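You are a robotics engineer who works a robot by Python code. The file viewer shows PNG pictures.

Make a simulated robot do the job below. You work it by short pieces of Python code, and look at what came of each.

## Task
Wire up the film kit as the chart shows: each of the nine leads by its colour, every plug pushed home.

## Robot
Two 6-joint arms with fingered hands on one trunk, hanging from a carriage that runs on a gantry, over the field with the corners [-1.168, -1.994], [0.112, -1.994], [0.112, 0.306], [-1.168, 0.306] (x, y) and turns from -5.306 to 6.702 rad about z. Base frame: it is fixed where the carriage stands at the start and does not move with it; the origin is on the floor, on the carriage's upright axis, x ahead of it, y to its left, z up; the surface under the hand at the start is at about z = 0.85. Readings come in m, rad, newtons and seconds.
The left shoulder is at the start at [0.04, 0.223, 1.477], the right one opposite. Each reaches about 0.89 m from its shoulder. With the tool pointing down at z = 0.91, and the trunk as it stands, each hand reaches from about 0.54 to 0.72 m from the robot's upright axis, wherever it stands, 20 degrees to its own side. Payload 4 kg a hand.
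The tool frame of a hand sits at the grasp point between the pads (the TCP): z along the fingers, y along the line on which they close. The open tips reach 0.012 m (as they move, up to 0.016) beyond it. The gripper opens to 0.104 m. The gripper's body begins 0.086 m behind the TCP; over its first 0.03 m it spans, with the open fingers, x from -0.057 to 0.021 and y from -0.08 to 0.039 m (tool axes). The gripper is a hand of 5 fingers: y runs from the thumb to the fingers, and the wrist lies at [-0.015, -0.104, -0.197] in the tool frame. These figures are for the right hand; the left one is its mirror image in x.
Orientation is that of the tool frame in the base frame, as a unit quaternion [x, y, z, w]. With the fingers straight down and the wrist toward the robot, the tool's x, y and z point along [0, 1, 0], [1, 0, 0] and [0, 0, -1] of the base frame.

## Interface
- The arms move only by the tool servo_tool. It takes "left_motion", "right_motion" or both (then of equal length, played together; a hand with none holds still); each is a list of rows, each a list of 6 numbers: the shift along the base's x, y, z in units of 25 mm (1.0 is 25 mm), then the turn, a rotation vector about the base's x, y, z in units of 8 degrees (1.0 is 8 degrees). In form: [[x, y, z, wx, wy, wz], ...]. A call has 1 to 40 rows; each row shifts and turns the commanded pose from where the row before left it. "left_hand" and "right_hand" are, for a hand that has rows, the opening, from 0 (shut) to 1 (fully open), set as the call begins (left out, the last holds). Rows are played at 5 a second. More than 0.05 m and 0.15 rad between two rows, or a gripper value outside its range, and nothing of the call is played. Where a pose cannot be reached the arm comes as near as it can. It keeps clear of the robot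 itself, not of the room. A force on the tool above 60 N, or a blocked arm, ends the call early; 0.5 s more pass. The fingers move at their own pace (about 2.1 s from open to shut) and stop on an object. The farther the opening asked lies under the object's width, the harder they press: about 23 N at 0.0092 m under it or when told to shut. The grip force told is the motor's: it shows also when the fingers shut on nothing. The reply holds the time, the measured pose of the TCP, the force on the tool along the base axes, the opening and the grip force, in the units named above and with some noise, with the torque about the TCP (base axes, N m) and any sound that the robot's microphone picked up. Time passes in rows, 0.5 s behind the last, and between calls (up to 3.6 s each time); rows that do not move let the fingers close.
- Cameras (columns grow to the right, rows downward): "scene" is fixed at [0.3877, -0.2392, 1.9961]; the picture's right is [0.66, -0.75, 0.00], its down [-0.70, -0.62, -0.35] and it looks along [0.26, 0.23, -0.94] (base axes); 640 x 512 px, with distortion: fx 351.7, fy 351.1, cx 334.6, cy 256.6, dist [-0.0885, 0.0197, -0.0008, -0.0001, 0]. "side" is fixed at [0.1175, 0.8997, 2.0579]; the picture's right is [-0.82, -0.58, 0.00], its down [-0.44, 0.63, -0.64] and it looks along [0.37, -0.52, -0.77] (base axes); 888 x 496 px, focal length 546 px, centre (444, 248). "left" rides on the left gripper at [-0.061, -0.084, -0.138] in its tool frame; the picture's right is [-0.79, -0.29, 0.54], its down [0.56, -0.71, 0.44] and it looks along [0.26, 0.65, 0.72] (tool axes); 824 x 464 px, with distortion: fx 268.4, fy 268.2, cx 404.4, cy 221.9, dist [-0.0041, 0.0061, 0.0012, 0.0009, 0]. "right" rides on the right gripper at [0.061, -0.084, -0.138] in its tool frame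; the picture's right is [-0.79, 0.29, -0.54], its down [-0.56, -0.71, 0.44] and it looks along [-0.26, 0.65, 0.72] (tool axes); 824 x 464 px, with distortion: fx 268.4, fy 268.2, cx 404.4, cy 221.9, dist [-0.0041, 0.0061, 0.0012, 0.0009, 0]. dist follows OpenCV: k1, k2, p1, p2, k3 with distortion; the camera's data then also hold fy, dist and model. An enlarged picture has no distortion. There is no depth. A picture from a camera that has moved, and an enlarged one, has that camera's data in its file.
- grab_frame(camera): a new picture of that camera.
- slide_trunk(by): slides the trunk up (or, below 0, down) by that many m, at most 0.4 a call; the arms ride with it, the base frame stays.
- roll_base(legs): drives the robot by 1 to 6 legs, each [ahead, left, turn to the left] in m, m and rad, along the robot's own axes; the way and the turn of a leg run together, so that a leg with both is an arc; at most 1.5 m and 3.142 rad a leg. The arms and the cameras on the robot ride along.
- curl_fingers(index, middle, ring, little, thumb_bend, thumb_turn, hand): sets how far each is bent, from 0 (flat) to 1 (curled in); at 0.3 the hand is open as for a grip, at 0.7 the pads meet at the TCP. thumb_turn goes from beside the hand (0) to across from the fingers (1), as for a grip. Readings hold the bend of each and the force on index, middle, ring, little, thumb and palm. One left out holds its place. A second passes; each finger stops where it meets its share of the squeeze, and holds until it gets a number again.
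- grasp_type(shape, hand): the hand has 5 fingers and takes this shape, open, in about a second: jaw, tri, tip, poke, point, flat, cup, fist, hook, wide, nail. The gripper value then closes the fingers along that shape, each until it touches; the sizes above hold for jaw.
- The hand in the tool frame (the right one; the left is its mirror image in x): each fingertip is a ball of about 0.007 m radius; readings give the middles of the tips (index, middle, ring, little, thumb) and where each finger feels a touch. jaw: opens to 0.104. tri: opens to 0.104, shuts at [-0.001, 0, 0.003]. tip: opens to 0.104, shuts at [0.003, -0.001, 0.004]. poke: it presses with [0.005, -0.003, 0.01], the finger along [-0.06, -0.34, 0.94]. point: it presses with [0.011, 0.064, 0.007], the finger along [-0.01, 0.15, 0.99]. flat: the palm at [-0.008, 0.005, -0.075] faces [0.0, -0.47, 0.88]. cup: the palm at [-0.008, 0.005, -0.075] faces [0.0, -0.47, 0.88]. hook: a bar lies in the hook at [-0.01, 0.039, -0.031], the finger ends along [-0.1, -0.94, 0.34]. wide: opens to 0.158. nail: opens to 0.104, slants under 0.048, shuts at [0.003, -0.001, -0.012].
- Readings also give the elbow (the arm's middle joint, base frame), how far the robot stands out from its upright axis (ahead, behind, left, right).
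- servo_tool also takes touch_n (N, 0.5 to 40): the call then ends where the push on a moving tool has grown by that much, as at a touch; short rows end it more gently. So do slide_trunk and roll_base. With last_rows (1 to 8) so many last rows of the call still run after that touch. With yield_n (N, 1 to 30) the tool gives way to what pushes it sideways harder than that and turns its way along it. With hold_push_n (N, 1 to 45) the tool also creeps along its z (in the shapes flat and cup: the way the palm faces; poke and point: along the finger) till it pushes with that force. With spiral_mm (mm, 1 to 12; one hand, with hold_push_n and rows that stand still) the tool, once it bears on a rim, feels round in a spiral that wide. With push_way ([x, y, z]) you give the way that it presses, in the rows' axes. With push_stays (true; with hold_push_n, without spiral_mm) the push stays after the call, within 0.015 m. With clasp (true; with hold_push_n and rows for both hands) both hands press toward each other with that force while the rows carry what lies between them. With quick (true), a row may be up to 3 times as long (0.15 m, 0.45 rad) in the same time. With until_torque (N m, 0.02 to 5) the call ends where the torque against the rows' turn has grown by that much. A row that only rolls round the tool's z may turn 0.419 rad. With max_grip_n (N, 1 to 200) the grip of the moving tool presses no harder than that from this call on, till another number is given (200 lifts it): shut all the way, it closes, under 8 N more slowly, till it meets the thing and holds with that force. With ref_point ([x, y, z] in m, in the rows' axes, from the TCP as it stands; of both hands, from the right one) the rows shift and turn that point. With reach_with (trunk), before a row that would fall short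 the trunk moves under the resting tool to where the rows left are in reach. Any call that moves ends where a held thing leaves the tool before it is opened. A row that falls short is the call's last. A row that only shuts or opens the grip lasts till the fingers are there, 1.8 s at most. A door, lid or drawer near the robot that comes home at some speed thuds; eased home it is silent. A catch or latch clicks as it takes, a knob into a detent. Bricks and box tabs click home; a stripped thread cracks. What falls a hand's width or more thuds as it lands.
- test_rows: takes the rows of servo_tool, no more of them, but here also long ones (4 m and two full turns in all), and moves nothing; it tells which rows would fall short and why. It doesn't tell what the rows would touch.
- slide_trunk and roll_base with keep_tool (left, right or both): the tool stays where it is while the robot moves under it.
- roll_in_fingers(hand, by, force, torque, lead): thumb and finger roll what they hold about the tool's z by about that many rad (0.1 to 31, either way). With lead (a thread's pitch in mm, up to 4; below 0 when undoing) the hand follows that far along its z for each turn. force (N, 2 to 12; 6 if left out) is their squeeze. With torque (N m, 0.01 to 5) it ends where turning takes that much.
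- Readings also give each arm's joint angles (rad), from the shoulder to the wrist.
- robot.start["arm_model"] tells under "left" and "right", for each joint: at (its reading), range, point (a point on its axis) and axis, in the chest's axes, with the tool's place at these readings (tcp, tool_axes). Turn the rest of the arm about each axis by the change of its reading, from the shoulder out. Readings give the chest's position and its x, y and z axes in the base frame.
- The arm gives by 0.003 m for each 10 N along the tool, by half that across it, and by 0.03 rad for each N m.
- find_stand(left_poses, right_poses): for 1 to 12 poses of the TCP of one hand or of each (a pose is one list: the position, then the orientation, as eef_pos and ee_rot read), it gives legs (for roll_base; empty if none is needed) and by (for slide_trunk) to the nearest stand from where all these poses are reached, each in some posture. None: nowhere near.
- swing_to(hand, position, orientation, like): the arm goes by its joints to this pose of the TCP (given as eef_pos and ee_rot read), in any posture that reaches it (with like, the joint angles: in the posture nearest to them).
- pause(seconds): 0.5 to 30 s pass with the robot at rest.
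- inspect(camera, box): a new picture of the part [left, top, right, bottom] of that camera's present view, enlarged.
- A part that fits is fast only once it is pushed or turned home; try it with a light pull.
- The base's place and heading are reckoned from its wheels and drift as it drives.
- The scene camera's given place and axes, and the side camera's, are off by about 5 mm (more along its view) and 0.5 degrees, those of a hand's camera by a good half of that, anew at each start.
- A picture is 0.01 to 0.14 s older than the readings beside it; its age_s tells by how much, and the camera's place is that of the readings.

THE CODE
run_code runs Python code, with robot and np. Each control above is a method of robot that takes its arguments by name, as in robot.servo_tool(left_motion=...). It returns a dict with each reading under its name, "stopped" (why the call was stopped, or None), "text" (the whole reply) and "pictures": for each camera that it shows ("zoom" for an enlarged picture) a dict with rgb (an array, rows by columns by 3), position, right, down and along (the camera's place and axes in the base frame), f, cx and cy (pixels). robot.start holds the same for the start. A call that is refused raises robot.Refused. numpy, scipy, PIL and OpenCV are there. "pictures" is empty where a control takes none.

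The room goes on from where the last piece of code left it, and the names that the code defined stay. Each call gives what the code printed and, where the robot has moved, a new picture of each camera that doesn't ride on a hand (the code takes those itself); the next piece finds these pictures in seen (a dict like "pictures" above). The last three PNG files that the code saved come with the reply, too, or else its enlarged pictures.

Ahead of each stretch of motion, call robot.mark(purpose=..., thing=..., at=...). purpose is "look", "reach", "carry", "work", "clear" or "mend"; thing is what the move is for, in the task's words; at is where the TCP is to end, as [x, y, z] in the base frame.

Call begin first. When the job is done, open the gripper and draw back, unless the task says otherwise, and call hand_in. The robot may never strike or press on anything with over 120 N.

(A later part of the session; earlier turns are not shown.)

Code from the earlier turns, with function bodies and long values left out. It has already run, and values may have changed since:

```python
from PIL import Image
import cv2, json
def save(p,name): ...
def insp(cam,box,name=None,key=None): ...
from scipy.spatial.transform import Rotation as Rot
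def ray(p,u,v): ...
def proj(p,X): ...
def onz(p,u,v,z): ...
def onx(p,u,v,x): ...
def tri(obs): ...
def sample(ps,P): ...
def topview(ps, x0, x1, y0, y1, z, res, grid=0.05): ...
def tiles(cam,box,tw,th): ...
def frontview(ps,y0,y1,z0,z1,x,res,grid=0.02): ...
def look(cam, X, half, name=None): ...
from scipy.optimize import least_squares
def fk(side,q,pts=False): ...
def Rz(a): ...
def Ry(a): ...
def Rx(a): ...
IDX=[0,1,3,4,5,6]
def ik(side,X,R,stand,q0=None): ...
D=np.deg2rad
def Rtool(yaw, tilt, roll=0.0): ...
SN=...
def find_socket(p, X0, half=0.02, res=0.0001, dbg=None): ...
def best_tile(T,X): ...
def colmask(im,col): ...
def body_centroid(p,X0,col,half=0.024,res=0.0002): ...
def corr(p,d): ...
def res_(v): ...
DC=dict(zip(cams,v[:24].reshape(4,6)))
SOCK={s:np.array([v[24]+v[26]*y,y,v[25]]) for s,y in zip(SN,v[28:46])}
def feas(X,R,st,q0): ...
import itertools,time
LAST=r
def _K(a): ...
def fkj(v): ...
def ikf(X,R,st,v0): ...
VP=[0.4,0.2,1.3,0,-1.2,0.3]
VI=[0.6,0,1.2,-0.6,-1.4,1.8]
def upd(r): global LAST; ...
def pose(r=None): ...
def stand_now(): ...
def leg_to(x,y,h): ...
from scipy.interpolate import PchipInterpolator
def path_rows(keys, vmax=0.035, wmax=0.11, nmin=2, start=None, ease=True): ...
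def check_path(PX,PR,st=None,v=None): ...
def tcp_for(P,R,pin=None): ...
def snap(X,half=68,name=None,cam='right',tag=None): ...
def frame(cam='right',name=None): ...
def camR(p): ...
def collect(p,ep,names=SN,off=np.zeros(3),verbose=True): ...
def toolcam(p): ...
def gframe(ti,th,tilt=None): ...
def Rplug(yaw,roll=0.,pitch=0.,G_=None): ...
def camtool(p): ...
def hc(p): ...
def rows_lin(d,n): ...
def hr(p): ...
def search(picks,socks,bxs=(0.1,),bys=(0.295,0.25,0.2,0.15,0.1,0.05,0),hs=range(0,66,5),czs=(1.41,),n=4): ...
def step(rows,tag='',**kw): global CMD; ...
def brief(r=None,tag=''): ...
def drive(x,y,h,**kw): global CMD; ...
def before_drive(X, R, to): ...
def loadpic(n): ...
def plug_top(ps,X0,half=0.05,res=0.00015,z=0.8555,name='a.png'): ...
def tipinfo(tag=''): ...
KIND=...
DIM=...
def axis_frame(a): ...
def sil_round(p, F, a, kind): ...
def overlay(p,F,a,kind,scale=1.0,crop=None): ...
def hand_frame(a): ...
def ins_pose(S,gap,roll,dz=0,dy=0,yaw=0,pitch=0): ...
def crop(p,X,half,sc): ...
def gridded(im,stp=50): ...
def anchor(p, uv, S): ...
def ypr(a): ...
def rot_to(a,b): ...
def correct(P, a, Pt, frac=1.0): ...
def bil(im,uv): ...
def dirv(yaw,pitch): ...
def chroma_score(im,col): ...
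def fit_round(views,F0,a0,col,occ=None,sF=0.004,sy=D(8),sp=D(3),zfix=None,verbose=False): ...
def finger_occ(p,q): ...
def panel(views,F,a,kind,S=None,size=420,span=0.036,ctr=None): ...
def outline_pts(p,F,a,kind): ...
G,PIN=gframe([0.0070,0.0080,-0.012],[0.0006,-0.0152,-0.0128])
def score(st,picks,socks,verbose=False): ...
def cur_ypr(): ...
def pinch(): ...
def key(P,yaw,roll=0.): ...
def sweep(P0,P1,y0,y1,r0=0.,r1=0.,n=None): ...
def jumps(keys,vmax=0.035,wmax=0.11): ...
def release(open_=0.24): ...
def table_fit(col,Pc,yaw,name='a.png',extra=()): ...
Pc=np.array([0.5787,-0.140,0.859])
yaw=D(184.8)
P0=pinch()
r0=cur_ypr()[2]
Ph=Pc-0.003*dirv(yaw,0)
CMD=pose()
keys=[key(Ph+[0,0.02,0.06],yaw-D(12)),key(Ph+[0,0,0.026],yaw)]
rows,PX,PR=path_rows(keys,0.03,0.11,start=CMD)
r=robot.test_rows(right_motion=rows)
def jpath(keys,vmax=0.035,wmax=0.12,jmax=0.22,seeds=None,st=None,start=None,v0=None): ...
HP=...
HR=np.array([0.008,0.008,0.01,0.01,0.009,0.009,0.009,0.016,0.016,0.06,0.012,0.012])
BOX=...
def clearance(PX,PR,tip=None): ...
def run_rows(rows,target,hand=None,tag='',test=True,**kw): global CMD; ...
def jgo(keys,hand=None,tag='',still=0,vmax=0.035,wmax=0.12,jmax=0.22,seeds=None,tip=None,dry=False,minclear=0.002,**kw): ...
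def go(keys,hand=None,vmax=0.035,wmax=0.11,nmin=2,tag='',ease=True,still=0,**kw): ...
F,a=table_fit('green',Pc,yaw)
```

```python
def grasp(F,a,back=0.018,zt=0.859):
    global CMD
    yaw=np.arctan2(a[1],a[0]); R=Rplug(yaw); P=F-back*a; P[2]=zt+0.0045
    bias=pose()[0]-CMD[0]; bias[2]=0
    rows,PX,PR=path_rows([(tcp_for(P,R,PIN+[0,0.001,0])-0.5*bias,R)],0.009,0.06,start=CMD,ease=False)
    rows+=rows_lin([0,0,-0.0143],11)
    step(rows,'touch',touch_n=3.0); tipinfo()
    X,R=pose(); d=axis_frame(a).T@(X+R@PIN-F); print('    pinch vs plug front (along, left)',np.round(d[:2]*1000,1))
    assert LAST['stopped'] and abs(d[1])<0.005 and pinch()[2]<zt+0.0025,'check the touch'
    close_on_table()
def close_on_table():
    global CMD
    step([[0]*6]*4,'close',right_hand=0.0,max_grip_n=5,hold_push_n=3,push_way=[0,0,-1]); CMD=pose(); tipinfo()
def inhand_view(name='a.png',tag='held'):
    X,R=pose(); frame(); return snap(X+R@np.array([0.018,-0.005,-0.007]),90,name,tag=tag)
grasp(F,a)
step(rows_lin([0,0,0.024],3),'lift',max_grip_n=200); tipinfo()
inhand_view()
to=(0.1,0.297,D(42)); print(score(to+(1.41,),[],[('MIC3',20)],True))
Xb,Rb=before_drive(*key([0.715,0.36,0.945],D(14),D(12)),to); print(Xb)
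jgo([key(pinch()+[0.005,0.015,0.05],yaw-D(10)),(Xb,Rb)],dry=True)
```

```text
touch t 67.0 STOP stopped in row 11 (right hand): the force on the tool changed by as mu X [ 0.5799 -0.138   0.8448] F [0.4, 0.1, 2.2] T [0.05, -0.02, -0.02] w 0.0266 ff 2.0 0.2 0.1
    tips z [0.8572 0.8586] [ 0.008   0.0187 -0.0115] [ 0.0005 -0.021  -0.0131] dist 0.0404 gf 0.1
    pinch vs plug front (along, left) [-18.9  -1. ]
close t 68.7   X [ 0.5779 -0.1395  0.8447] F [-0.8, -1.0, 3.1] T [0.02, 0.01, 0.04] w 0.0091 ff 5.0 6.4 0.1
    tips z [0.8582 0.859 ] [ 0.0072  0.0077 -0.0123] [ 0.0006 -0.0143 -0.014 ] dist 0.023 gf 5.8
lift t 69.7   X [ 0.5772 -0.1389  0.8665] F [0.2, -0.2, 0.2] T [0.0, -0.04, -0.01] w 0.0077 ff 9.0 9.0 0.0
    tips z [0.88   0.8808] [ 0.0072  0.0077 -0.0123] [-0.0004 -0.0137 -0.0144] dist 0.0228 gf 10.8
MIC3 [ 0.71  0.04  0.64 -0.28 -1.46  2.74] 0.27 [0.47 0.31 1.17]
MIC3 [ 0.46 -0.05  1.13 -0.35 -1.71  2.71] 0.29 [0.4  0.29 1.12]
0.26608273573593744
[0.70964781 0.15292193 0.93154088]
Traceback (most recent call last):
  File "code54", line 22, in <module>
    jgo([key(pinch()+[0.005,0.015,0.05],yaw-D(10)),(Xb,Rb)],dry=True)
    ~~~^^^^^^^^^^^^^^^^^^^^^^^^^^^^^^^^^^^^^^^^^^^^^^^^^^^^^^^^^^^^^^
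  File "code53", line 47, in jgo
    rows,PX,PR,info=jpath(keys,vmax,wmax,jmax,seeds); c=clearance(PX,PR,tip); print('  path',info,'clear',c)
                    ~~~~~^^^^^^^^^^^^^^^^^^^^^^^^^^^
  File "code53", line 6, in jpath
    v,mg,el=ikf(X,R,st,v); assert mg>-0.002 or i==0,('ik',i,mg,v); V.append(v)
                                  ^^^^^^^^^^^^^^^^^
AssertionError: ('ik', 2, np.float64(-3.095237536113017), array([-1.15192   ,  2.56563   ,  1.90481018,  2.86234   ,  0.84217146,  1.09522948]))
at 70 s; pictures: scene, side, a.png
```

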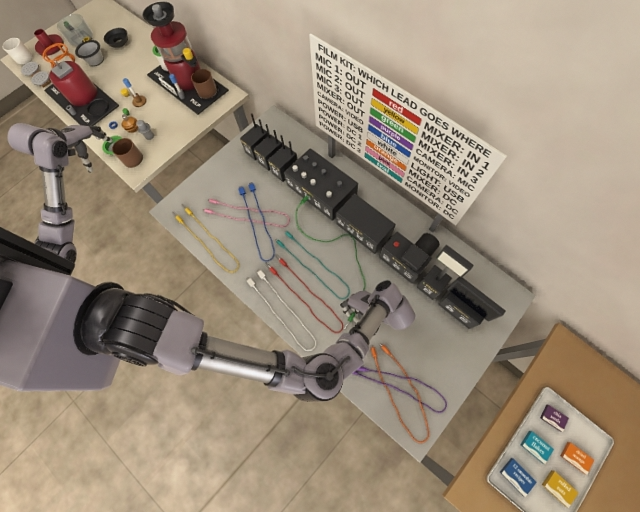

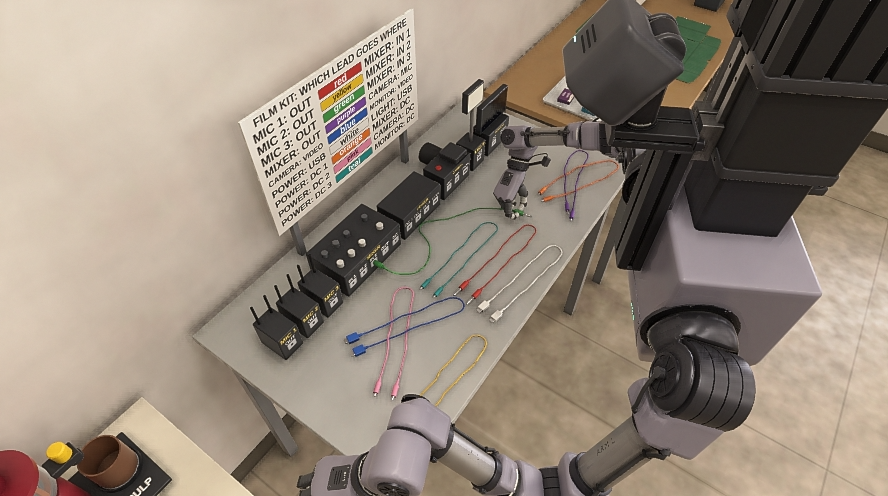

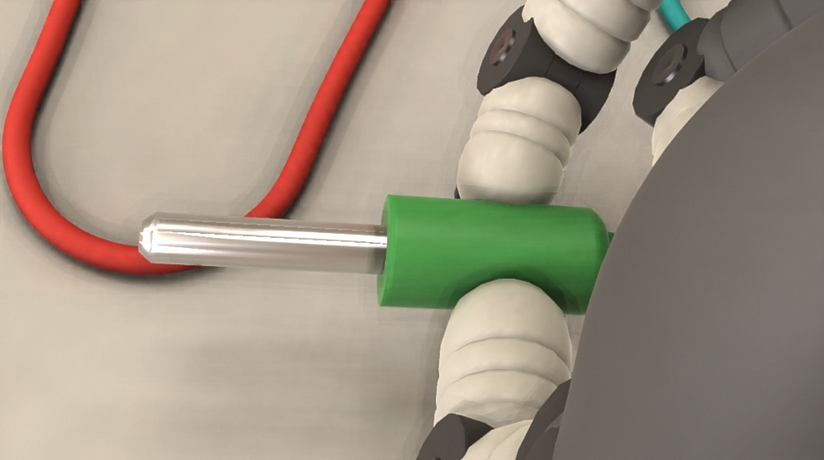

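```python
keys=[key(pinch()+[0.005,0.01,0.05],yaw-D(8)),key([0.68,0.02,0.945],D(85)),(Xb,Rb)]
jgo(keys,seeds=[None,VP,VI],dry=True)
rows,PX,PR,info=jpath(keys,seeds=[None,VP,VI]); print(np.round([np.rad2deg(Rot.from_matrix(R@G).as_euler('ZYX')) for R in PR[::2]],0)); print(robot.test_rows(right_motion=rows)['text'][:200])
```

```text
path {'n': 32, 'min_q6': 0.93, 'max_q2': 1.24, 'elbow_z': np.float64(1.076), 'end': array([ 0.32, -0.  ,  1.4 , -0.47, -1.8 ,  2.38])} clear ((0.055, 26, 0, 0), 0.036)
[[ 0.578 -0.14   0.869]
 [ 0.584 -0.141  0.907]
 [ 0.577 -0.083  0.92 ]
 [ 0.575 -0.059  0.91 ]
 [ 0.586 -0.046  0.901]
 [ 0.606 -0.034  0.897]
 [ 0.629 -0.021  0.901]
 [ 0.652 -0.008  0.91 ]
 [ 0.671  0.006  0.923]
 [ 0.684  0.022  0.933]
 [ 0.697  0.033  0.939]
 [ 0.712  0.039  0.942]
 [ 0.725  0.044  0.942]
 [ 0.733  0.054  0.939]
 [ 0.734  0.076  0.934]
 [ 0.722  0.119  0.93 ]
 [ 0.71   0.153  0.932]]
[[-176.   -0.    0.]
 [ 179.    1.    0.]
 [ 170.   -6.    2.]
 [ 159.   -8.   10.]
 [ 146.   -6.   17.]
 [ 134.   -0.   18.]
 [ 121.    4.   16.]
 [ 108.    6.   10.]
 [  95.    4.    4.]
 [  83.   -1.   -0.]
 [  71.   -7.   -2.]
 [  58.  -12.   -1.]
 [  45.  -14.    1.]
 [  31.  -15.    4.]
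 [  17.  -13.    8.]
 [   5.   -6.   11.]
 [   0.    0.   12.]]
every row is in reach
right fingertips at the last pose, as now bent (base frame): [[0.71, 0.142, 0.942], [0.681, 0.149, 0.982], [0.664, 0.156, 0.985], [0.649, 0.162, 0.985], [0.709, 0.164, 0.947]]
at 70 s; pictures: scene, side
```

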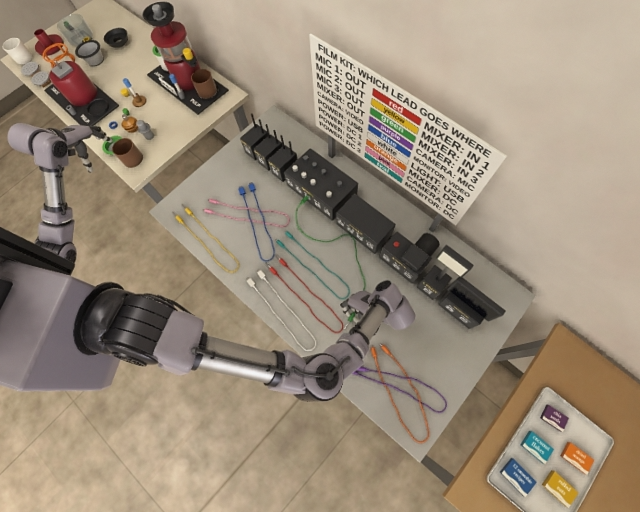

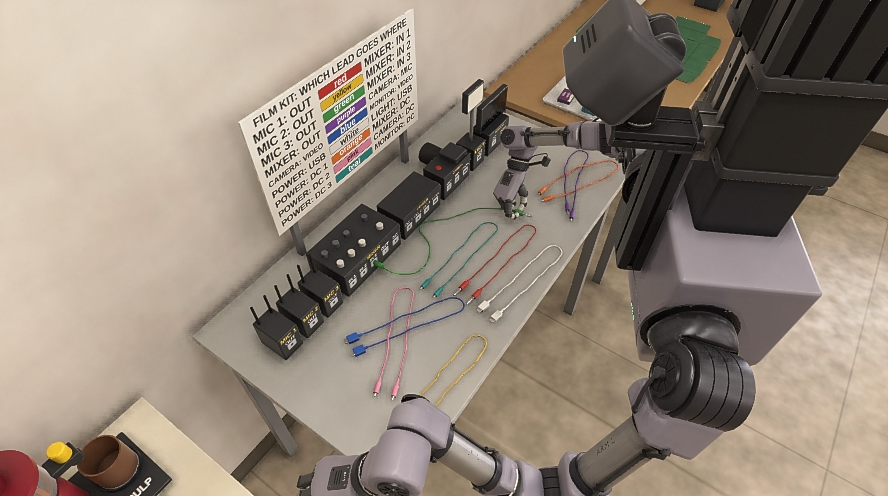

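```python
def seed_for(R,st):
    yaw=Rot.from_matrix(R@G).as_euler('ZYX')[0]
    if yaw<D(-100): yaw+=2*np.pi
    rel=yaw-st[2]
    return [0.4,0.2,1.2,np.clip((rel-D(60))*0.8,-0.6,1.6),-1.3,np.clip(1.75-rel*1.05,-2.8,2.7)]
def jpath(keys,vmax=0.035,wmax=0.12,jmax=0.22,seeds=None,st=None,start=None,v0=None):
    st=st or stand_now(); X0,R0_=start or CMD; v=np.array(LAST['right_joint angles'])[IDX] if v0 is None else np.array(v0); V=[]; K=[(X0,R0_)]+list(keys)
    for i,(X,R) in enumerate(K):
        far=i>0 and np.linalg.norm(Rot.from_matrix(R@K[i-1][1].T).as_rotvec())>D(35)
        v1,mg,el=ikf(X,R,st,seed_for(R,st) if far else v)
        if mg<-0.002 and i>0: v1,mg,el=ikf(X,R,st,v if far else seed_for(R,st))
        assert mg>-0.002 or i==0,('ik',i,mg,v1); v=v1; V.append(v)
    V=np.array(V); Q=Rz(st[2]); o=np.array([st[0],st[1],st[3]])
    seg=[max(np.linalg.norm(K[i+1][0]-K[i][0])/vmax,np.linalg.norm(Rot.from_matrix(K[i+1][1]@K[i][1].T).as_rotvec())/wmax,np.abs(V[i+1]-V[i]).max()/jmax,0.3) for i in range(len(keys))]
    s=np.r_[0,np.cumsum(seg)]; f=PchipInterpolator(s,V); fx=PchipInterpolator(s,np.array([k[0] for k in K]))
    uu=np.linspace(0,s[-1],120); XX=fx(uu); RR=[Q@fkj(v)[1] for v in f(uu)]; VV=[V[0]]; mgs=[]; ez=9
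    for X,R in zip(XX[1:],RR[1:]): v,mg,el=ikf(X,R,st,VV[-1]); VV.append(v); mgs.append(mg); ez=min(ez,el[2])
    VV=np.array(VV)
    cost=np.r_[0,np.cumsum([max(np.linalg.norm(XX[i+1]-XX[i])/vmax,np.linalg.norm(cv2.Rodrigues(RR[i+1]@RR[i].T)[0])/wmax,np.abs(VV[i+1]-VV[i]).max()/jmax) for i in range(119)])]
    n=max(3,int(np.ceil(cost[-1]+1.8))); w=np.ones(n)
    if n>=4: w[0]=w[-1]=0.35; w[1]=min(w[1],0.8); w[-2]=min(w[-2],0.75)
    u=np.interp(np.r_[0,np.cumsum(w)]/w.sum()*cost[-1],cost,uu)
    PX=fx(u); PR=np.array([Q@fkj(v)[1] for v in f(u)]); PX[0],PR[0]=X0,R0_; PX[-1],PR[-1]=keys[-1]
    dX=np.diff(PX,axis=0); dR=np.array([Rot.from_matrix(PR[i+1]@PR[i].T).as_rotvec() for i in range(n)])
    info=dict(n=n,margin=round(float(min(mgs)),2),min_q6=round(float(np.abs(VV[:,4]).min()),2),max_q2=round(float(VV[:,1].max()),2),elbow_z=round(float(ez),3),end=np.round(VV[-1],2).tolist())
    return np.c_[dX/0.025,dR/D(8)].tolist(),PX,PR,info
def jgo(keys,hand=None,tag='',still=0,vmax=0.035,wmax=0.12,jmax=0.22,seeds=None,tip=None,dry=False,minclear=0.002,**kw):
    rows,PX,PR,info=jpath(keys,vmax,wmax,jmax,seeds); c=clearance(PX,PR,tip); print('  path',info,'clear',c)
    if dry: return
    assert c[0][0]>minclear and info['elbow_z']>0.96 and info['margin']>-0.003 and len(rows)+still<=40
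    return run_rows(rows+[[0]*6]*still,keys[-1],hand,tag,**kw)
robot.mark(purpose='carry',thing='green lead to MIC 3 OUT',at=[0.745,0.417,0.875])
jgo(keys,tag='carry'); tipinfo()
drive(*to); tipinfo()
inhand_view()
```

```text
path {'n': 32, 'margin': 0.2, 'min_q6': 0.92, 'max_q2': 1.24, 'elbow_z': 1.067, 'end': [0.32, -0.0, 1.4, -0.47, -1.8, 2.38]} clear ((0.067, 17, 3, 0), 0.036)
carry t 76.5   X [0.7096 0.1544 0.9319] F [0.2, -0.8, -0.3] T [0.02, -0.01, -0.03] w 0.008 ff 9.0 9.2 0.2
    err mm [-0.   1.5  0.4] deg [-0.1 -0.1 -0. ]
    tips z [0.9433 0.9487] [ 0.0072  0.0077 -0.0123] [-0.0004 -0.0137 -0.0144] dist 0.0228 gf 11.0
leg [0.037 0.047] 0.239 max x,y [0.101 0.297]
drive t 78.0   X [0.7152 0.3613 0.9305] F [-0.2, -0.5, 0.0] T [-0.02, -0.02, 0.02] w 0.008 ff 9.2 9.0 0.0
   stand [0.0974, 0.3009, 0.74]
    tips z [0.9419 0.9473] [ 0.0072  0.0077 -0.0123] [-0.0004 -0.0137 -0.0144] dist 0.0228 gf 10.9
at 78 s; pictures: scene, side, a.png
```

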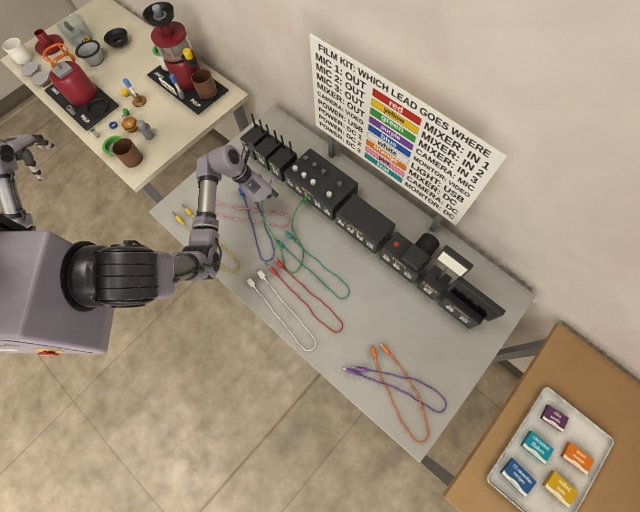

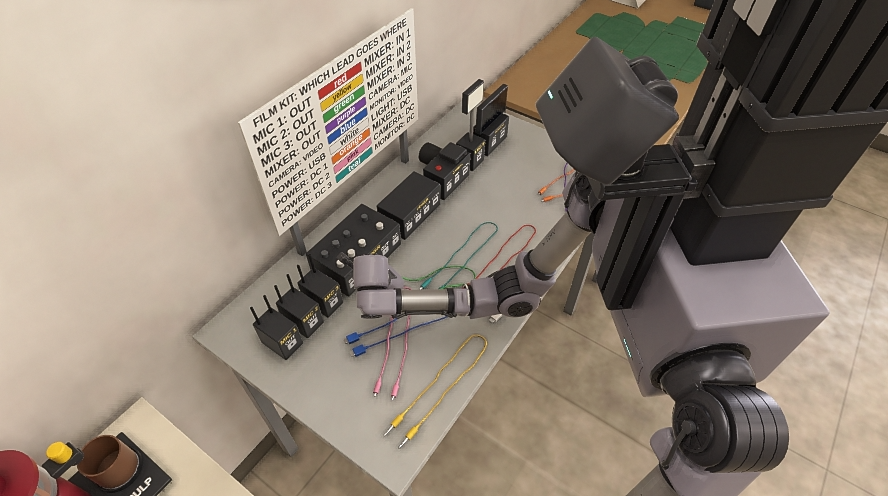

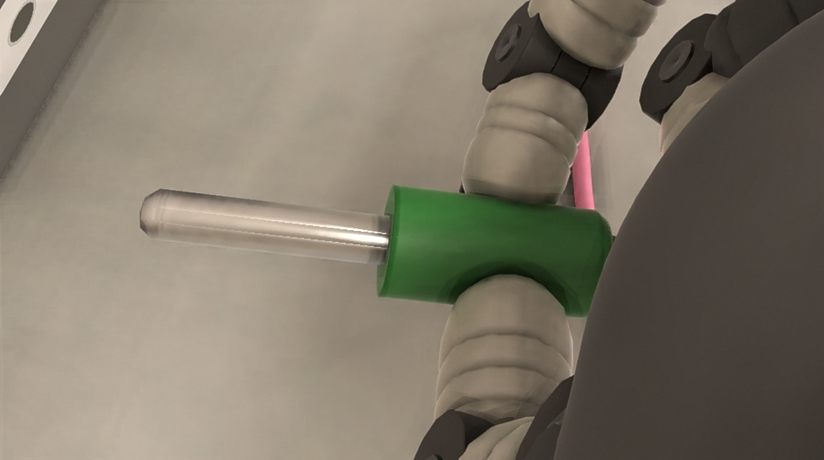

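```python
ZS=0.888; OFF=np.array([0.0015,0.0009,0]); CUR={}
def fixed_zoom(cam,X,half):
    base=robot.start['pictures'][cam]; u,v=proj(corr(base,DC[cam]),np.array(X,float)); H,W=base['rgb'].shape[:2]; hv=half*H/W
    return corr(insp(cam,[int(round(u-half)),int(round(v-hv)),int(round(u+half)),int(round(v+hv))]),DC[cam])
def socket_from_hand(p,sn,S0):
    # the hole as seen by the hand camera, set on the known socket height; also tries the neighbours
    out=[]
    for n in SN:
        d=SOCK[n]-SOCK[sn]
        if abs(d[1])>0.1: continue
        u,v=proj(p,S0+d); h,w=p['rgb'].shape[:2]
        if not(15<u<w-15 and 15<v<h-15): continue
        f=None
        for dx in (0,0.002,-0.002,0.004,-0.004):
            f=find_socket(p,S0+d+[dx,0,0],res=0.0002)
            if f: break
        if f: out.append((n,onz(p,*f[0],ZS)-d))
    return out
def inhand_guess():
    T=np.array(LAST['right_fingertips']); g,m=gframe(T[0],T[4]); return m+CUR.get('back',0.018)*g[:,0]-0.0028*g[:,2],g[:,0]
def measure(col,sn,cams=('scene',),name='a.png',relocate=True,guess=None,sp=D(4)):
    global OFF
    X,R=pose(); Ft,at=guess or (CUR['F'],CUR['a']) if (guess or 'F' in CUR) else inhand_guess(); F0=X+R@Ft; a0=R@at
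    S0=np.r_[(SOCK[sn]+OFF)[:2],ZS]; frame(); kind=KIND[col]; lp=DIM[kind]['lp']
    near=np.linalg.norm(F0-S0)<0.056
    A=hr(snap((F0+S0)/2-0.008*a0 if near else F0+0.006*a0,100,tag=col+' '+sn)); As=A if near else hr(snap(S0,100,tag=sn))
    if relocate:
        fs=socket_from_hand(As,sn,S0); print('   sockets seen',[(n,np.round((P-S0)[:2]*1000,1).tolist()) for n,P in fs])
        own=[P for n,P in fs if n==sn]
        if fs: S0=own[0] if own else np.mean([P for n,P in fs],0); OFF=np.r_[(S0-SOCK[sn])[:2],0]
    views=[A]
    for c in cams:
        B=fixed_zoom(c,(F0-OFF+SOCK[sn])/2,{'scene':54,'side':74}[c]); ref=None
        for n in sorted(SN,key=lambda n:abs(SOCK[n][1]-SOCK[sn][1]))[:3]:
            ref=find_socket(B,SOCK[n],res=0.0002)
            if ref and abs(ref[1][1]-SOCK[n][1])<0.003 and abs(ref[1][2]-SOCK[n][2])<0.003: B=anchor(B,ref[0],S0+SOCK[n]-SOCK[sn]); break
            ref=None
        if ref is None: B=dict(B); B['position']=B['position']+S0-SOCK[sn]; print('   no socket seen by',c)
        views.append(B)
    F,a,info=fit_plug(views,F0,a0,col,sp=sp); CUR.update(F=R.T@(F-X),a=R.T@a,S=S0,views=views,Fw=F,aw=a,col=col,sn=sn)
    print('   tip-S',np.round((F+lp*a-S0)*1000,1),'yaw,pitch',ypr(a),info,'F tool',np.round(CUR['F']*1000,1),'a',np.round(CUR['a'],3))
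    Image.fromarray(panel(views,F,a,kind,S0)).save(name); return F,a,S0
def fit_plug(views,F0,a0,col,sp=D(4)): return fit_round(views,F0,a0,col,finger_occ,sF=0.003,sp=sp)
CUR.clear(); F,a,S=measure('green','MIC3')
```

```text
sockets seen [('MIC3', [-0.4, -0.0])]
   tip-S [-43.9 -43.9  52.5] yaw,pitch [15.9  0.5] [(86, 94), (21, 21)] F tool [16.4 -7.  -3.7] a [ 0.893 -0.29   0.343]
at 79 s; pictures: a.png
```

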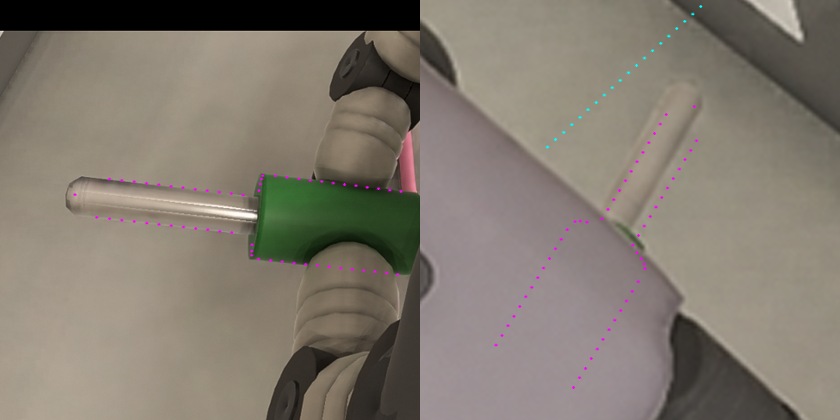

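```python
def sil_round(p,F,a,kind):
    d=DIM[kind]; C=np.array(p['position']); w=F-C; n=np.cross(a,w); n/=np.linalg.norm(n); m=np.cross(n,a); m*=np.sign(m@w)
    s0=np.linspace(-0.025,-0.001,25)[:,None]; s1=np.arange(0.003,d['lp']-0.0030,0.001)[:,None]; P=[];N=[];K=[]
    for sg in(1,-1):
        P+=[F+s0*a+sg*d['rb']*n,F+s1*a+sg*d['rp']*n]; N+=[np.tile(sg*n,(len(s0)+len(s1),1))]; K+=[0]*len(s0)+[1]*len(s1)
    far=1 if a@w<0 else -1
    t=np.linspace(-1.35,1.35,25); t=t[np.abs(np.sin(t))*d['rb']>d['rp']+0.0007][:,None]
    P.append(F+d['rb']*(np.sin(t)*n+far*np.cos(t)*m)); N.append(np.tile(a,(len(t),1))); K+=[2]*len(t)
    rt=d['rp']*1.0; c=F+(d['lp']-rt)*a; wv=(c-C)/np.linalg.norm(c-C); e=a-wv*(a@wv); e/=np.linalg.norm(e); t=np.linspace(-1.1,1.1,9)[:,None]
    nn=np.cos(t)*e+np.sin(t)*n; P.append(c+rt*nn); N.append(nn); K+=[3]*len(t)
    return np.vstack(P),np.vstack(N),np.array(K)
def edge_normals(p,P,N,K,F,a,uv):
    n=proj(p,P+0.0005*N)-uv
    t=proj(p,P+0.0005*np.where((K==2)[:,None],np.cross(a,P-F)/0.007,a))-uv; t/=np.linalg.norm(t,axis=1,keepdims=True)+1e-12
    n2=np.c_[-t[:,1],t[:,0]]; n2*=np.where((n2*n).sum(1)<0,-1,1)[:,None]
    n/=np.linalg.norm(n,axis=1,keepdims=True)+1e-12
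    return np.where((K==3)[:,None],n,n2)
def refine(views,SC,GR,x,x0,kind,stages,occ,sF,sy,sp,clicks=()):
    for rng,usepin in stages:
        C=[]
        for vi,p in enumerate(views):
            a=dirv(x[3],x[4]); P,N,K=sil_round(p,x[:3],a,kind); uv=proj(p,P); ppm=p['f']/np.linalg.norm(x[:3]-p['position']); n=edge_normals(p,P,N,K,x[:3],a,uv)
            s=np.arange(-rng*ppm,rng*ppm+0.01,0.25); Q=uv[:,None]+s[None,:,None]*n[:,None]
            pr=bil(SC[vi],Q); g=np.abs(np.gradient(bil(GR[vi],Q),axis=1))*4; h,w=SC[vi].shape
            for i in range(len(P)):
                if not(2<uv[i,0]<w-3 and 2<uv[i,1]<h-3): continue
                if K[i] in(1,3):
                    if not usepin: continue
                    j=np.argmax(g[i]*np.exp(-0.5*(s/(0.6*rng*ppm))**2))
                    if g[i,j]>2.0 and 0<j<len(s)-1: C.append((vi,i,uv[i]+s[j]*n[i],n[i],0.7,ppm,0))
                else:
                    js=np.where((pr[i,:-1]>=0.5)&(pr[i,1:]<0.5))[0]
                    if len(js)==0: continue
                    j=js[np.argmin(np.abs(s[js]))]; e=s[j]+0.25*(pr[i,j]-0.5)/(pr[i,j]-pr[i,j+1])
                    if occ is not None and K[i]==0 and occ(p,uv[i]+e*n[i]): continue
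                    C.append((vi,i,uv[i]+e*n[i],n[i],1.0,ppm,1))
        if not C: continue
        vi_=np.array([c[0] for c in C]); ii=np.array([c[1] for c in C]); qq=np.array([c[2] for c in C]); nn=np.array([c[3] for c in C]); ww=np.array([c[4]/max(0.5,0.00012*c[5]) for c in C]); bb=np.array([c[6] for c in C])
        def rs(x):
            a=dirv(x[3],x[4]); U=np.array([proj(p,sil_round(p,x[:3],a,kind)[0]) for p in views])
            return ww*(((U[vi_,ii]-qq)*nn).sum(1)+x[5:][vi_]*bb)
        sc=max(1.0,rng/0.0008)
        def allr(x):
            r=rs(x); a=dirv(x[3],x[4]); ck=[(proj(views[vi],x[:3]+s_*a)-uv_)*8 for vi,uv_,s_ in clicks]
            return np.r_[np.sign(r)*sc*np.sqrt(np.log1p((r/sc)**2)),np.r_[(x[:3]-x0[:3])/sF,(x[3]-x0[3])/sy,(x[4]-x0[4])/sp,x[5:]/0.4]*3,np.ravel(ck)]
        x=least_squares(allr,x,x_scale=np.r_[[0.001]*3,0.02,0.02,np.ones(len(views))],max_nfev=15).x
    r=rs(x); return x,[(int(((vi_==v)&(np.abs(r)<2)).sum()),int((vi_==v).sum())) for v in range(len(views))]
def fit_round(views,F0,a0,col,occ=None,sF=0.004,sy=D(8),sp=D(3),zfix=None,clicks=()):
    kind=KIND[col]; SC=[chroma_score(p['rgb'],col) for p in views]; GR=[cv2.GaussianBlur(p['rgb'].astype(np.float32).mean(2),(0,0),0.8) for p in views]
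    x0=np.r_[F0,np.arctan2(a0[1],a0[0]),np.arcsin(a0[2]/np.linalg.norm(a0)),np.zeros(len(views))]
    sF=np.array([sF,sF,zfix or sF])
    x,info=refine(views[:1],SC,GR,x0[:6].copy(),x0[:6],kind,((0.007,0),(0.004,0),(0.002,0),(0.0012,1),(0.0007,1)),occ,sF,sy,sp)
    if len(views)>1:
        F=x[:3]; a=dirv(x[3],x[4]); w=F-views[0]['position']; w/=np.linalg.norm(w); n=np.cross(a,w); n/=np.linalg.norm(n); best=(-1e9,)
        e0=(F0-F)@w
        for dl in D(np.arange(-16,16.1,1.)):
            a2=Rot.from_rotvec(n*dl).apply(a)
            for ep in e0+np.arange(-0.006,0.0061,0.0005):
                F2=F+ep*w; bs=0
                for vi,p in enumerate(views[1:],1):
                    P,N,K=sil_round(p,F2,a2,kind); uv=proj(p,P); nn=edge_normals(p,P,N,K,F2,a2,uv); pin=(K==1)|(K==3)
                    sh=np.array([[i,j] for i in(-1.2,0,1.2) for j in(-1.2,0,1.2)]); U=uv[None]+sh[:,None]
                    g=np.minimum(np.abs(bil(GR[vi],U+nn)-bil(GR[vi],U-nn)),12)/12*np.where(K==3,1.5,1); c=np.clip(bil(SC[vi],U-nn)-bil(SC[vi],U+nn),0,1)*1.5
                    bs+=(np.where(pin,g,c).sum(1)-0.5*(sh**2).sum(1)).max()
                    for cv_,uv_,s_ in clicks:
                        if cv_==vi: bs-=((proj(p,F2+s_*a2)-uv_)**2).sum()
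                bs-=0.5*((ep-e0)/0.002)**2+0.5*(dl/D(6))**2
                if bs>best[0]: best=(bs,F2,a2)
        x=np.r_[best[1],np.arctan2(best[2][1],best[2][0]),np.arcsin(best[2][2]),x[5],np.zeros(len(views)-1)]
        x,info=refine(views,SC,GR,x,x0,kind,((0.0013,1),(0.0009,1),(0.0007,1)),occ,sF,sy,max(sp,D(8)),clicks)
    return x[:3],dirv(x[3],x[4]),info
def outline_pts(p,F,a,kind):
    P,N,K=sil_round(p,F,a,kind); return P[::2]
X,R=pose(); Ft,at=inhand_guess(); t=time.time()
F,a,info=fit_plug(CUR['views'],X+R@Ft,R@at,'green'); print(ypr(a),info,R.T@(F-X),R.T@a,Ft,at,time.time()-t)
CUR.update(F=R.T@(F-X),a=R.T@a); Image.fromarray(panel(CUR['views'],F,a,'jack',S)).save('a.png')
```

```text
[16.4  3.2] [(92, 101), (51, 51)] [ 0.01709234 -0.00801242 -0.00524553] [ 0.90140208 -0.31111871  0.30113028] [ 0.01825894 -0.00911894 -0.00477034] [ 0.87867689 -0.34448925  0.33053605] 2.5443074703216553
at 79 s; pictures: a.png
```

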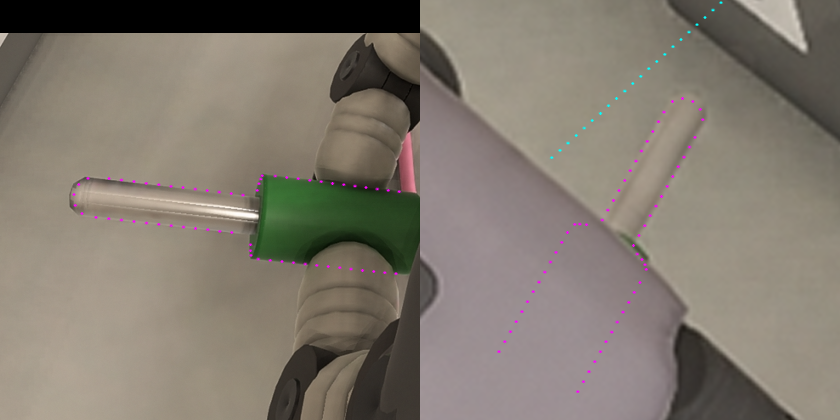

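```python
DIM['jack']['lp']=0.031
F,a,info=fit_plug(CUR['views'],X+R@Ft,R@at,'green'); print(ypr(a),info,R.T@(F-X),R.T@a); CUR.update(F=R.T@(F-X),a=R.T@a)
def tip_tool(): return CUR['F']+CUR['a']*DIM[KIND[CUR['col']]]['lp']
def ins_pose(gap,roll,dz=0,dy=0,yaw=0,S=None):
    R=Rplug(yaw,roll,0,hand_frame(CUR['a'])); return np.array(CUR['S'] if S is None else S)+[-gap,dy,dz]-R@tip_tool(),R
RL=D(20)
jgo([ins_pose(0.026,RL,dz=0.012,dy=-0.008,yaw=D(3)),ins_pose(0.009,RL)],vmax=0.018,wmax=0.08,still=1,tag='standoff',tip=tip_tool())
F,a,S=measure('green','MIC3')
```

```text
[16.6  3.4] [(97, 104), (53, 53)] [ 0.01685685 -0.00781809 -0.00502287] [ 0.90129571 -0.31528404  0.29708924]
  path {'n': 7, 'margin': 0.21, 'min_q6': 1.64, 'max_q2': 0.02, 'elbow_z': 1.093, 'end': [0.58, 0.02, 0.9, -0.25, -1.64, 2.74]} clear ((0.005, 7, 12, 0), 0.029)
standoff t 80.7   X [0.7459 0.4184 0.8779] F [-0.5, 0.5, 0.4] T [-0.01, 0.02, 0.0] w 0.0074 ff 9.9 9.6 0.0
    err mm [-0.6 -0.5  0.3] deg [-0.1  0.  -0.1]
   sockets seen [('MIC3', [-1.0, -0.9])]
   tip-S [-8.5 -0.6 -2.3] yaw,pitch [-1.2 -3.1] [(98, 106), (55, 55)] F tool [17.  -7.3 -4.3] a [ 0.898 -0.277  0.341]
at 81 s; pictures: scene, side, a.png
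```

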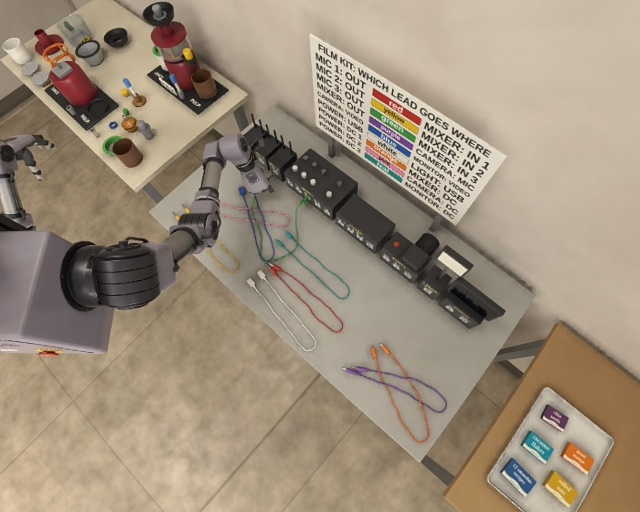

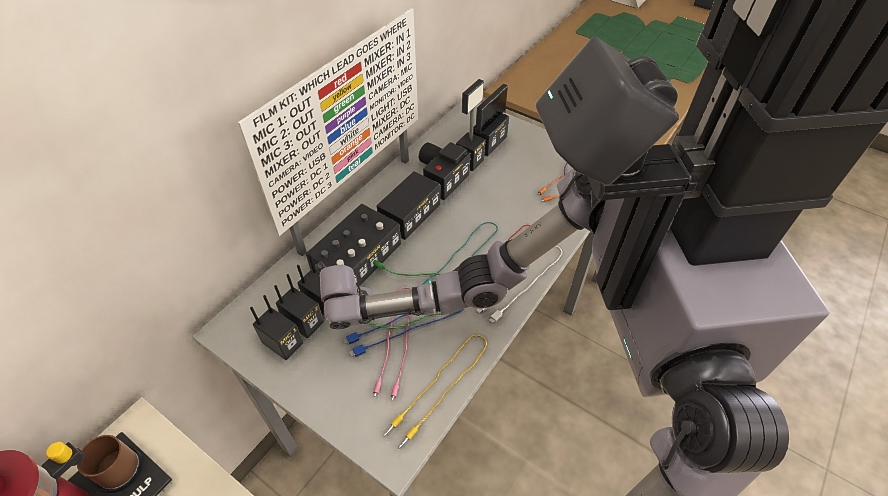

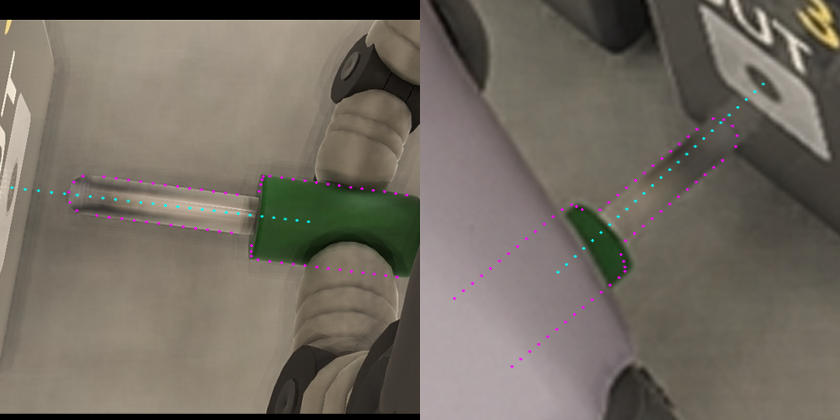

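```python
def tip_now(): X,R=pose(); return X+R@tip_tool()
def align(gap=0.003,frac=1.0,extra=np.zeros(3)):
    Xt,Rt=correct(tip_now(),pose()[1]@CUR['a'],CUR['S']-[gap,0,0]+extra,frac)
    if 'up' in CUR:
        u=Rt@CUR['up']; Q=Rx(frac*np.arctan2(u[1],u[2])); P=Xt+Rt@tip_tool(); Xt=P+Q@(Xt-P); Rt=Q@Rt
    X,R=pose(); bias=X-CMD[0]; Rb=CMD[1]@R.T
    go([(Xt-0.6*bias,Rb@Rt)],vmax=0.004,wmax=0.03,still=1,tag='align',ease=False); print('    tip-S by reading',np.round((tip_now()-CUR['S'])*1000,1))
def feed(depth=0.007,touch=5,extra=np.zeros(3)):
    e=tip_now()-CUR['S']-extra; d=depth-e[0]+0.001; n=int(np.ceil(d/0.0017))
    rows=np.array(rows_lin([d,0,0],n)); rows[0,1:3]-=0.8*e[1:]/0.025
    step(rows,'feed',touch_n=touch); e=tip_now()-CUR['S']; print('    tip-S by reading',np.round(e*1000,1)); return e
def push(touch=16,over=0.009,per=0.002):
    lp=DIM[KIND[CUR['col']]]['lp']; d=lp-(tip_now()-CUR['S'])[0]+over; r=step(rows_lin([d,0,0],int(np.ceil(d/per))),'push',touch_n=touch); tipinfo()
    print('    short of home by reading',round((lp-(tip_now()-CUR['S'])[0])*1000,1)); return 'snap' in r['text'] or 'click' in r['text']
def check(name='a.png',cams=('scene',)):
    S=CUR['S']; frame(); A=hr(snap(S-[0.02,0,0],90,tag='check')); ims=[]
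    for p in [A]+[fixed_zoom(c,SOCK[CUR['sn']]-[0.015,0,0],{'scene':54,'side':74}[c]) for c in cams]:
        c=S-[0.02,0,0] if p is A else SOCK[CUR['sn']]-[0.012,0,0]; size=400
        ppm=p['f']/np.linalg.norm(c-p['position']); sc=size/(2*0.034*ppm); u,v=proj(p,c)
        ims.append(cv2.warpAffine(p['rgb'],np.array([[sc,0,size/2-u*sc],[0,sc,size/2-v*sc]]),(size,size),flags=cv2.INTER_CUBIC))
    Image.fromarray(np.hstack(ims)).save(name)
robot.mark(purpose='work',thing='push green plug into MIC 3 OUT',at=[float(x) for x in np.round(pose()[0]+[0.04,0,0],3)])
align(); e=feed()
if e[0]>0.003: push(touch=14)
check()
```

```text
align t 81.4   X [0.7516 0.4183 0.8791] F [-0.3, -0.8, -0.5] T [0.0, -0.04, 0.02] w 0.0074 ff 9.7 9.5 0.1
    err mm [-0.6  0.1  1.7] deg [0.3 0.1 0.3]
    tip-S by reading [-3.3  0.5  1.5]
feed t 83.2   X [0.7625 0.4169 0.8775] F [0.2, -0.6, 0.0] T [-0.01, 0.03, 0.0] w 0.0074 ff 9.7 9.3 0.1
    tip-S by reading [ 7.6 -0.9 -0.1]
push t 85.6 STOP stopped in row 9 (right hand): the force on the tool changed by as muc X [0.7707 0.4177 0.8766] F [-5.9, -0.1, 1.0] T [0.01, -0.08, -0.01] w 0.0084 ff 21.0 22.0 0.1
    tips z [0.8868 0.8938] [ 0.0073  0.0076 -0.0129] [-0.0012 -0.0134 -0.0137] dist 0.0227 gf 23.0
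    short of home by reading 15.2
at 86 s; pictures: scene, side, a.png
```

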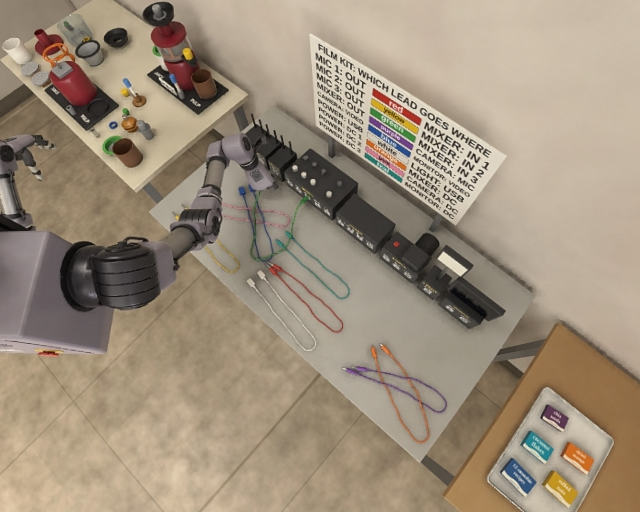

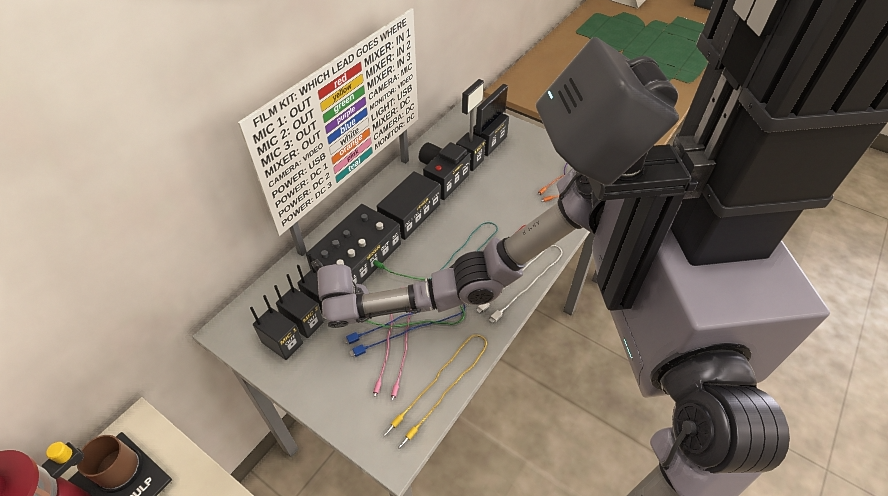

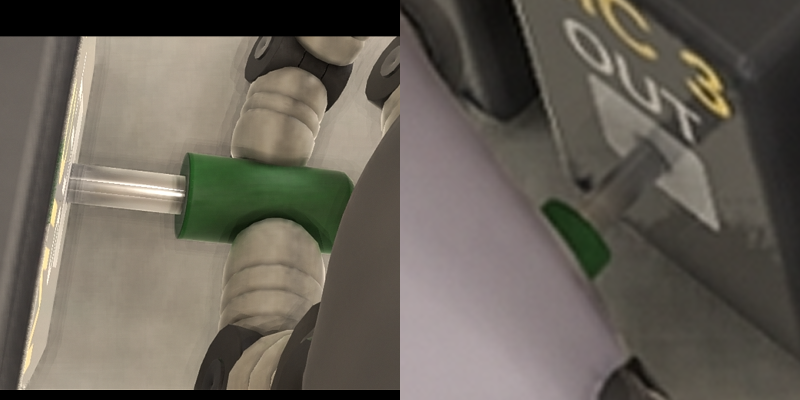

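```python
def refit_hand():
    X,R=pose(); frame(); A=hr(snap(X+R@CUR['F']-[0.004,0,0],90,tag='refit'))
    F,a,info=fit_plug([A],X+R@CUR['F'],np.array([1.,0,0]),CUR['col'],sp=D(1)); return F,a,info
def to_neck(open_=0.22,behind=0.0355,dz=0.0):
    F,a,info=refit_hand(); P=pinch(); d=(F[0]-behind)-P[0]-0.0015; gap=CUR['S'][0]-F[0]; print('    gap',round(gap*1000,1),'go back',round(d*1000,1),info)
    d+=pose()[0][0]-CMD[0][0]
    step([[0]*6]+rows_lin([d,0,dz],3)+[[0]*6],'back',right_hand=open_)
    step([[0]*6]*2,'neck',right_hand=0.0,max_grip_n=200); tipinfo(); print('    tips behind front',round((F[0]-pinch()[0])*1000,1)); CUR['gap']=gap; CUR['Xn']=pose()[0]
    return gap
gap=to_neck()
for d in (0.010,0.008):
    step(rows_lin([d,0,0],5),'push',touch_n=28); print('   moved',np.round((pose()[0]-CUR['Xn'])*1000,1))
check()
```

```text
gap 17.6 go back -22.6 [(69, 84)]
back t 88.4   X [0.7515 0.4173 0.8759] F [-0.5, -0.5, -0.2] T [0.0, -0.01, 0.02] w 0.0245 ff 0.0 0.0 0.1
neck t 90.1   X [0.7516 0.4175 0.8755] F [-0.2, 0.1, -0.4] T [0.0, 0.08, -0.02] w 0.0013 ff 16.2 13.5 0.1
    tips z [0.8852 0.8923] [ 0.0061  0.0046 -0.0113] [-0.0001 -0.0104 -0.0143] dist 0.0165 gf 23.2
    tips behind front 33.4
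push t 91.5   X [0.7528 0.4176 0.873 ] F [-15.9, -1.8, 0.8] T [0.02, -0.12, -0.17] w 0.0019 ff 28.2 19.0 0.1
   moved [ 1.2  0.1 -2.5]
push t 92.9   X [0.7538 0.4183 0.8702] F [-26.0, 0.0, 2.2] T [-0.03, -0.22, -0.33] w 0.0029 ff 34.5 20.5 0.0
   moved [ 2.2  0.8 -5.3]
at 93 s; pictures: scene, side, a.png
```

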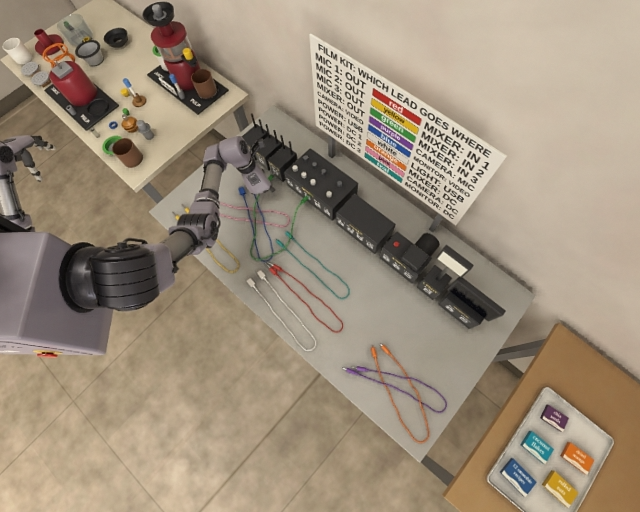

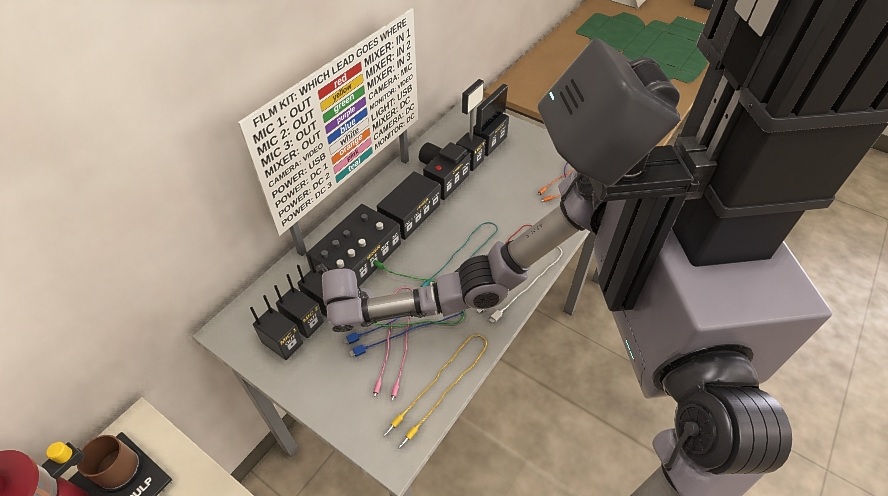

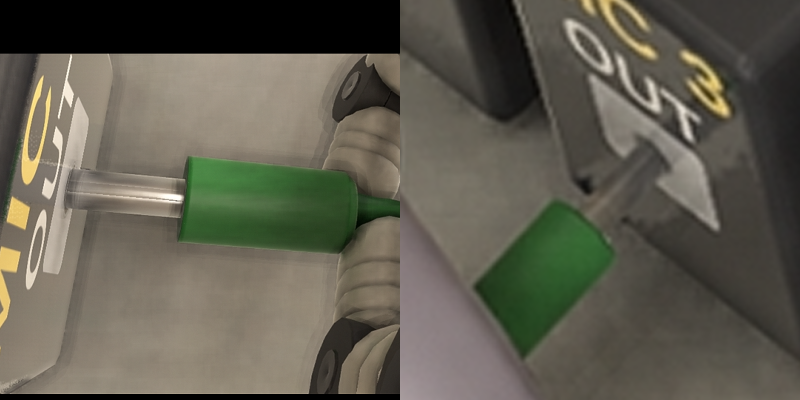

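```python
def measure_in(name='a.png',cams=('scene',),Fx=None):
    # pose of a plug that sticks in its socket; the pin passes the hole's middle
    S=CUR['S']; sn=CUR['sn']; col=CUR['col']; frame(); A=hr(snap(S-[0.028,0,0],100,tag='in')); fs=socket_from_hand(A,sn,S)
    views=[A]
    for c in cams:
        B=fixed_zoom(c,SOCK[sn]-[0.02,0,0],{'scene':54,'side':74}[c])
        for n in sorted(SN,key=lambda n:abs(SOCK[n][1]-SOCK[sn][1]))[1:4]:
            ref=find_socket(B,SOCK[n],res=0.0002)
            if ref and np.abs(ref[1]-SOCK[n]).max()<0.003: B=anchor(B,ref[0],S+SOCK[n]-SOCK[sn]); break
        else: B=dict(B); B['position']=B['position']+S-SOCK[sn]; print('no ref')
        views.append(B)
    F,a,info=fit_round(views,S-[CUR['gap'] if Fx is None else Fx,0,0],np.array([1.,0,0]),col,finger_occ,sF=0.003,sp=D(5))
    print('   F-S',np.round((F-S)*1000,1),'rear-S',np.round((F-0.028*a-S)*1000,1),'at mouth',np.round((F+a*(S[0]-F[0])/a[0]-S)*1000,1),ypr(a),info,'pinch-S',np.round((pinch()-S)*1000,1))
    Image.fromarray(panel(views,F,a,KIND[col],S,ctr=F)).save(name); return F,a
robot.mark(purpose='mend',thing='green plug canted in MIC 3 OUT',at=[0.7516,0.4175,0.878])
step(rows_lin([-0.0185,0,0],3)+[[0]*6]*2,'unload'); print('   moved',np.round((pose()[0]-CUR['Xn'])*1000,1))
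F,a=measure_in()
```

```text
unload t 94.3   X [0.7522 0.4174 0.8755] F [2.6, -0.4, -0.7] T [0.03, 0.09, -0.06] w 0.0006 ff 20.7 16.2 0.1
   moved [ 0.6 -0.1  0. ]
   F-S [-15.9  -1.4  -0.1] rear-S [-43.9  -2.7   0.6] at mouth [ 0.  -0.6 -0.6] [ 2.7 -1.5] [(113, 120), (90, 91)] pinch-S [-51.6  -1.9   1.1]
at 94 s; pictures: scene, side, a.png
```

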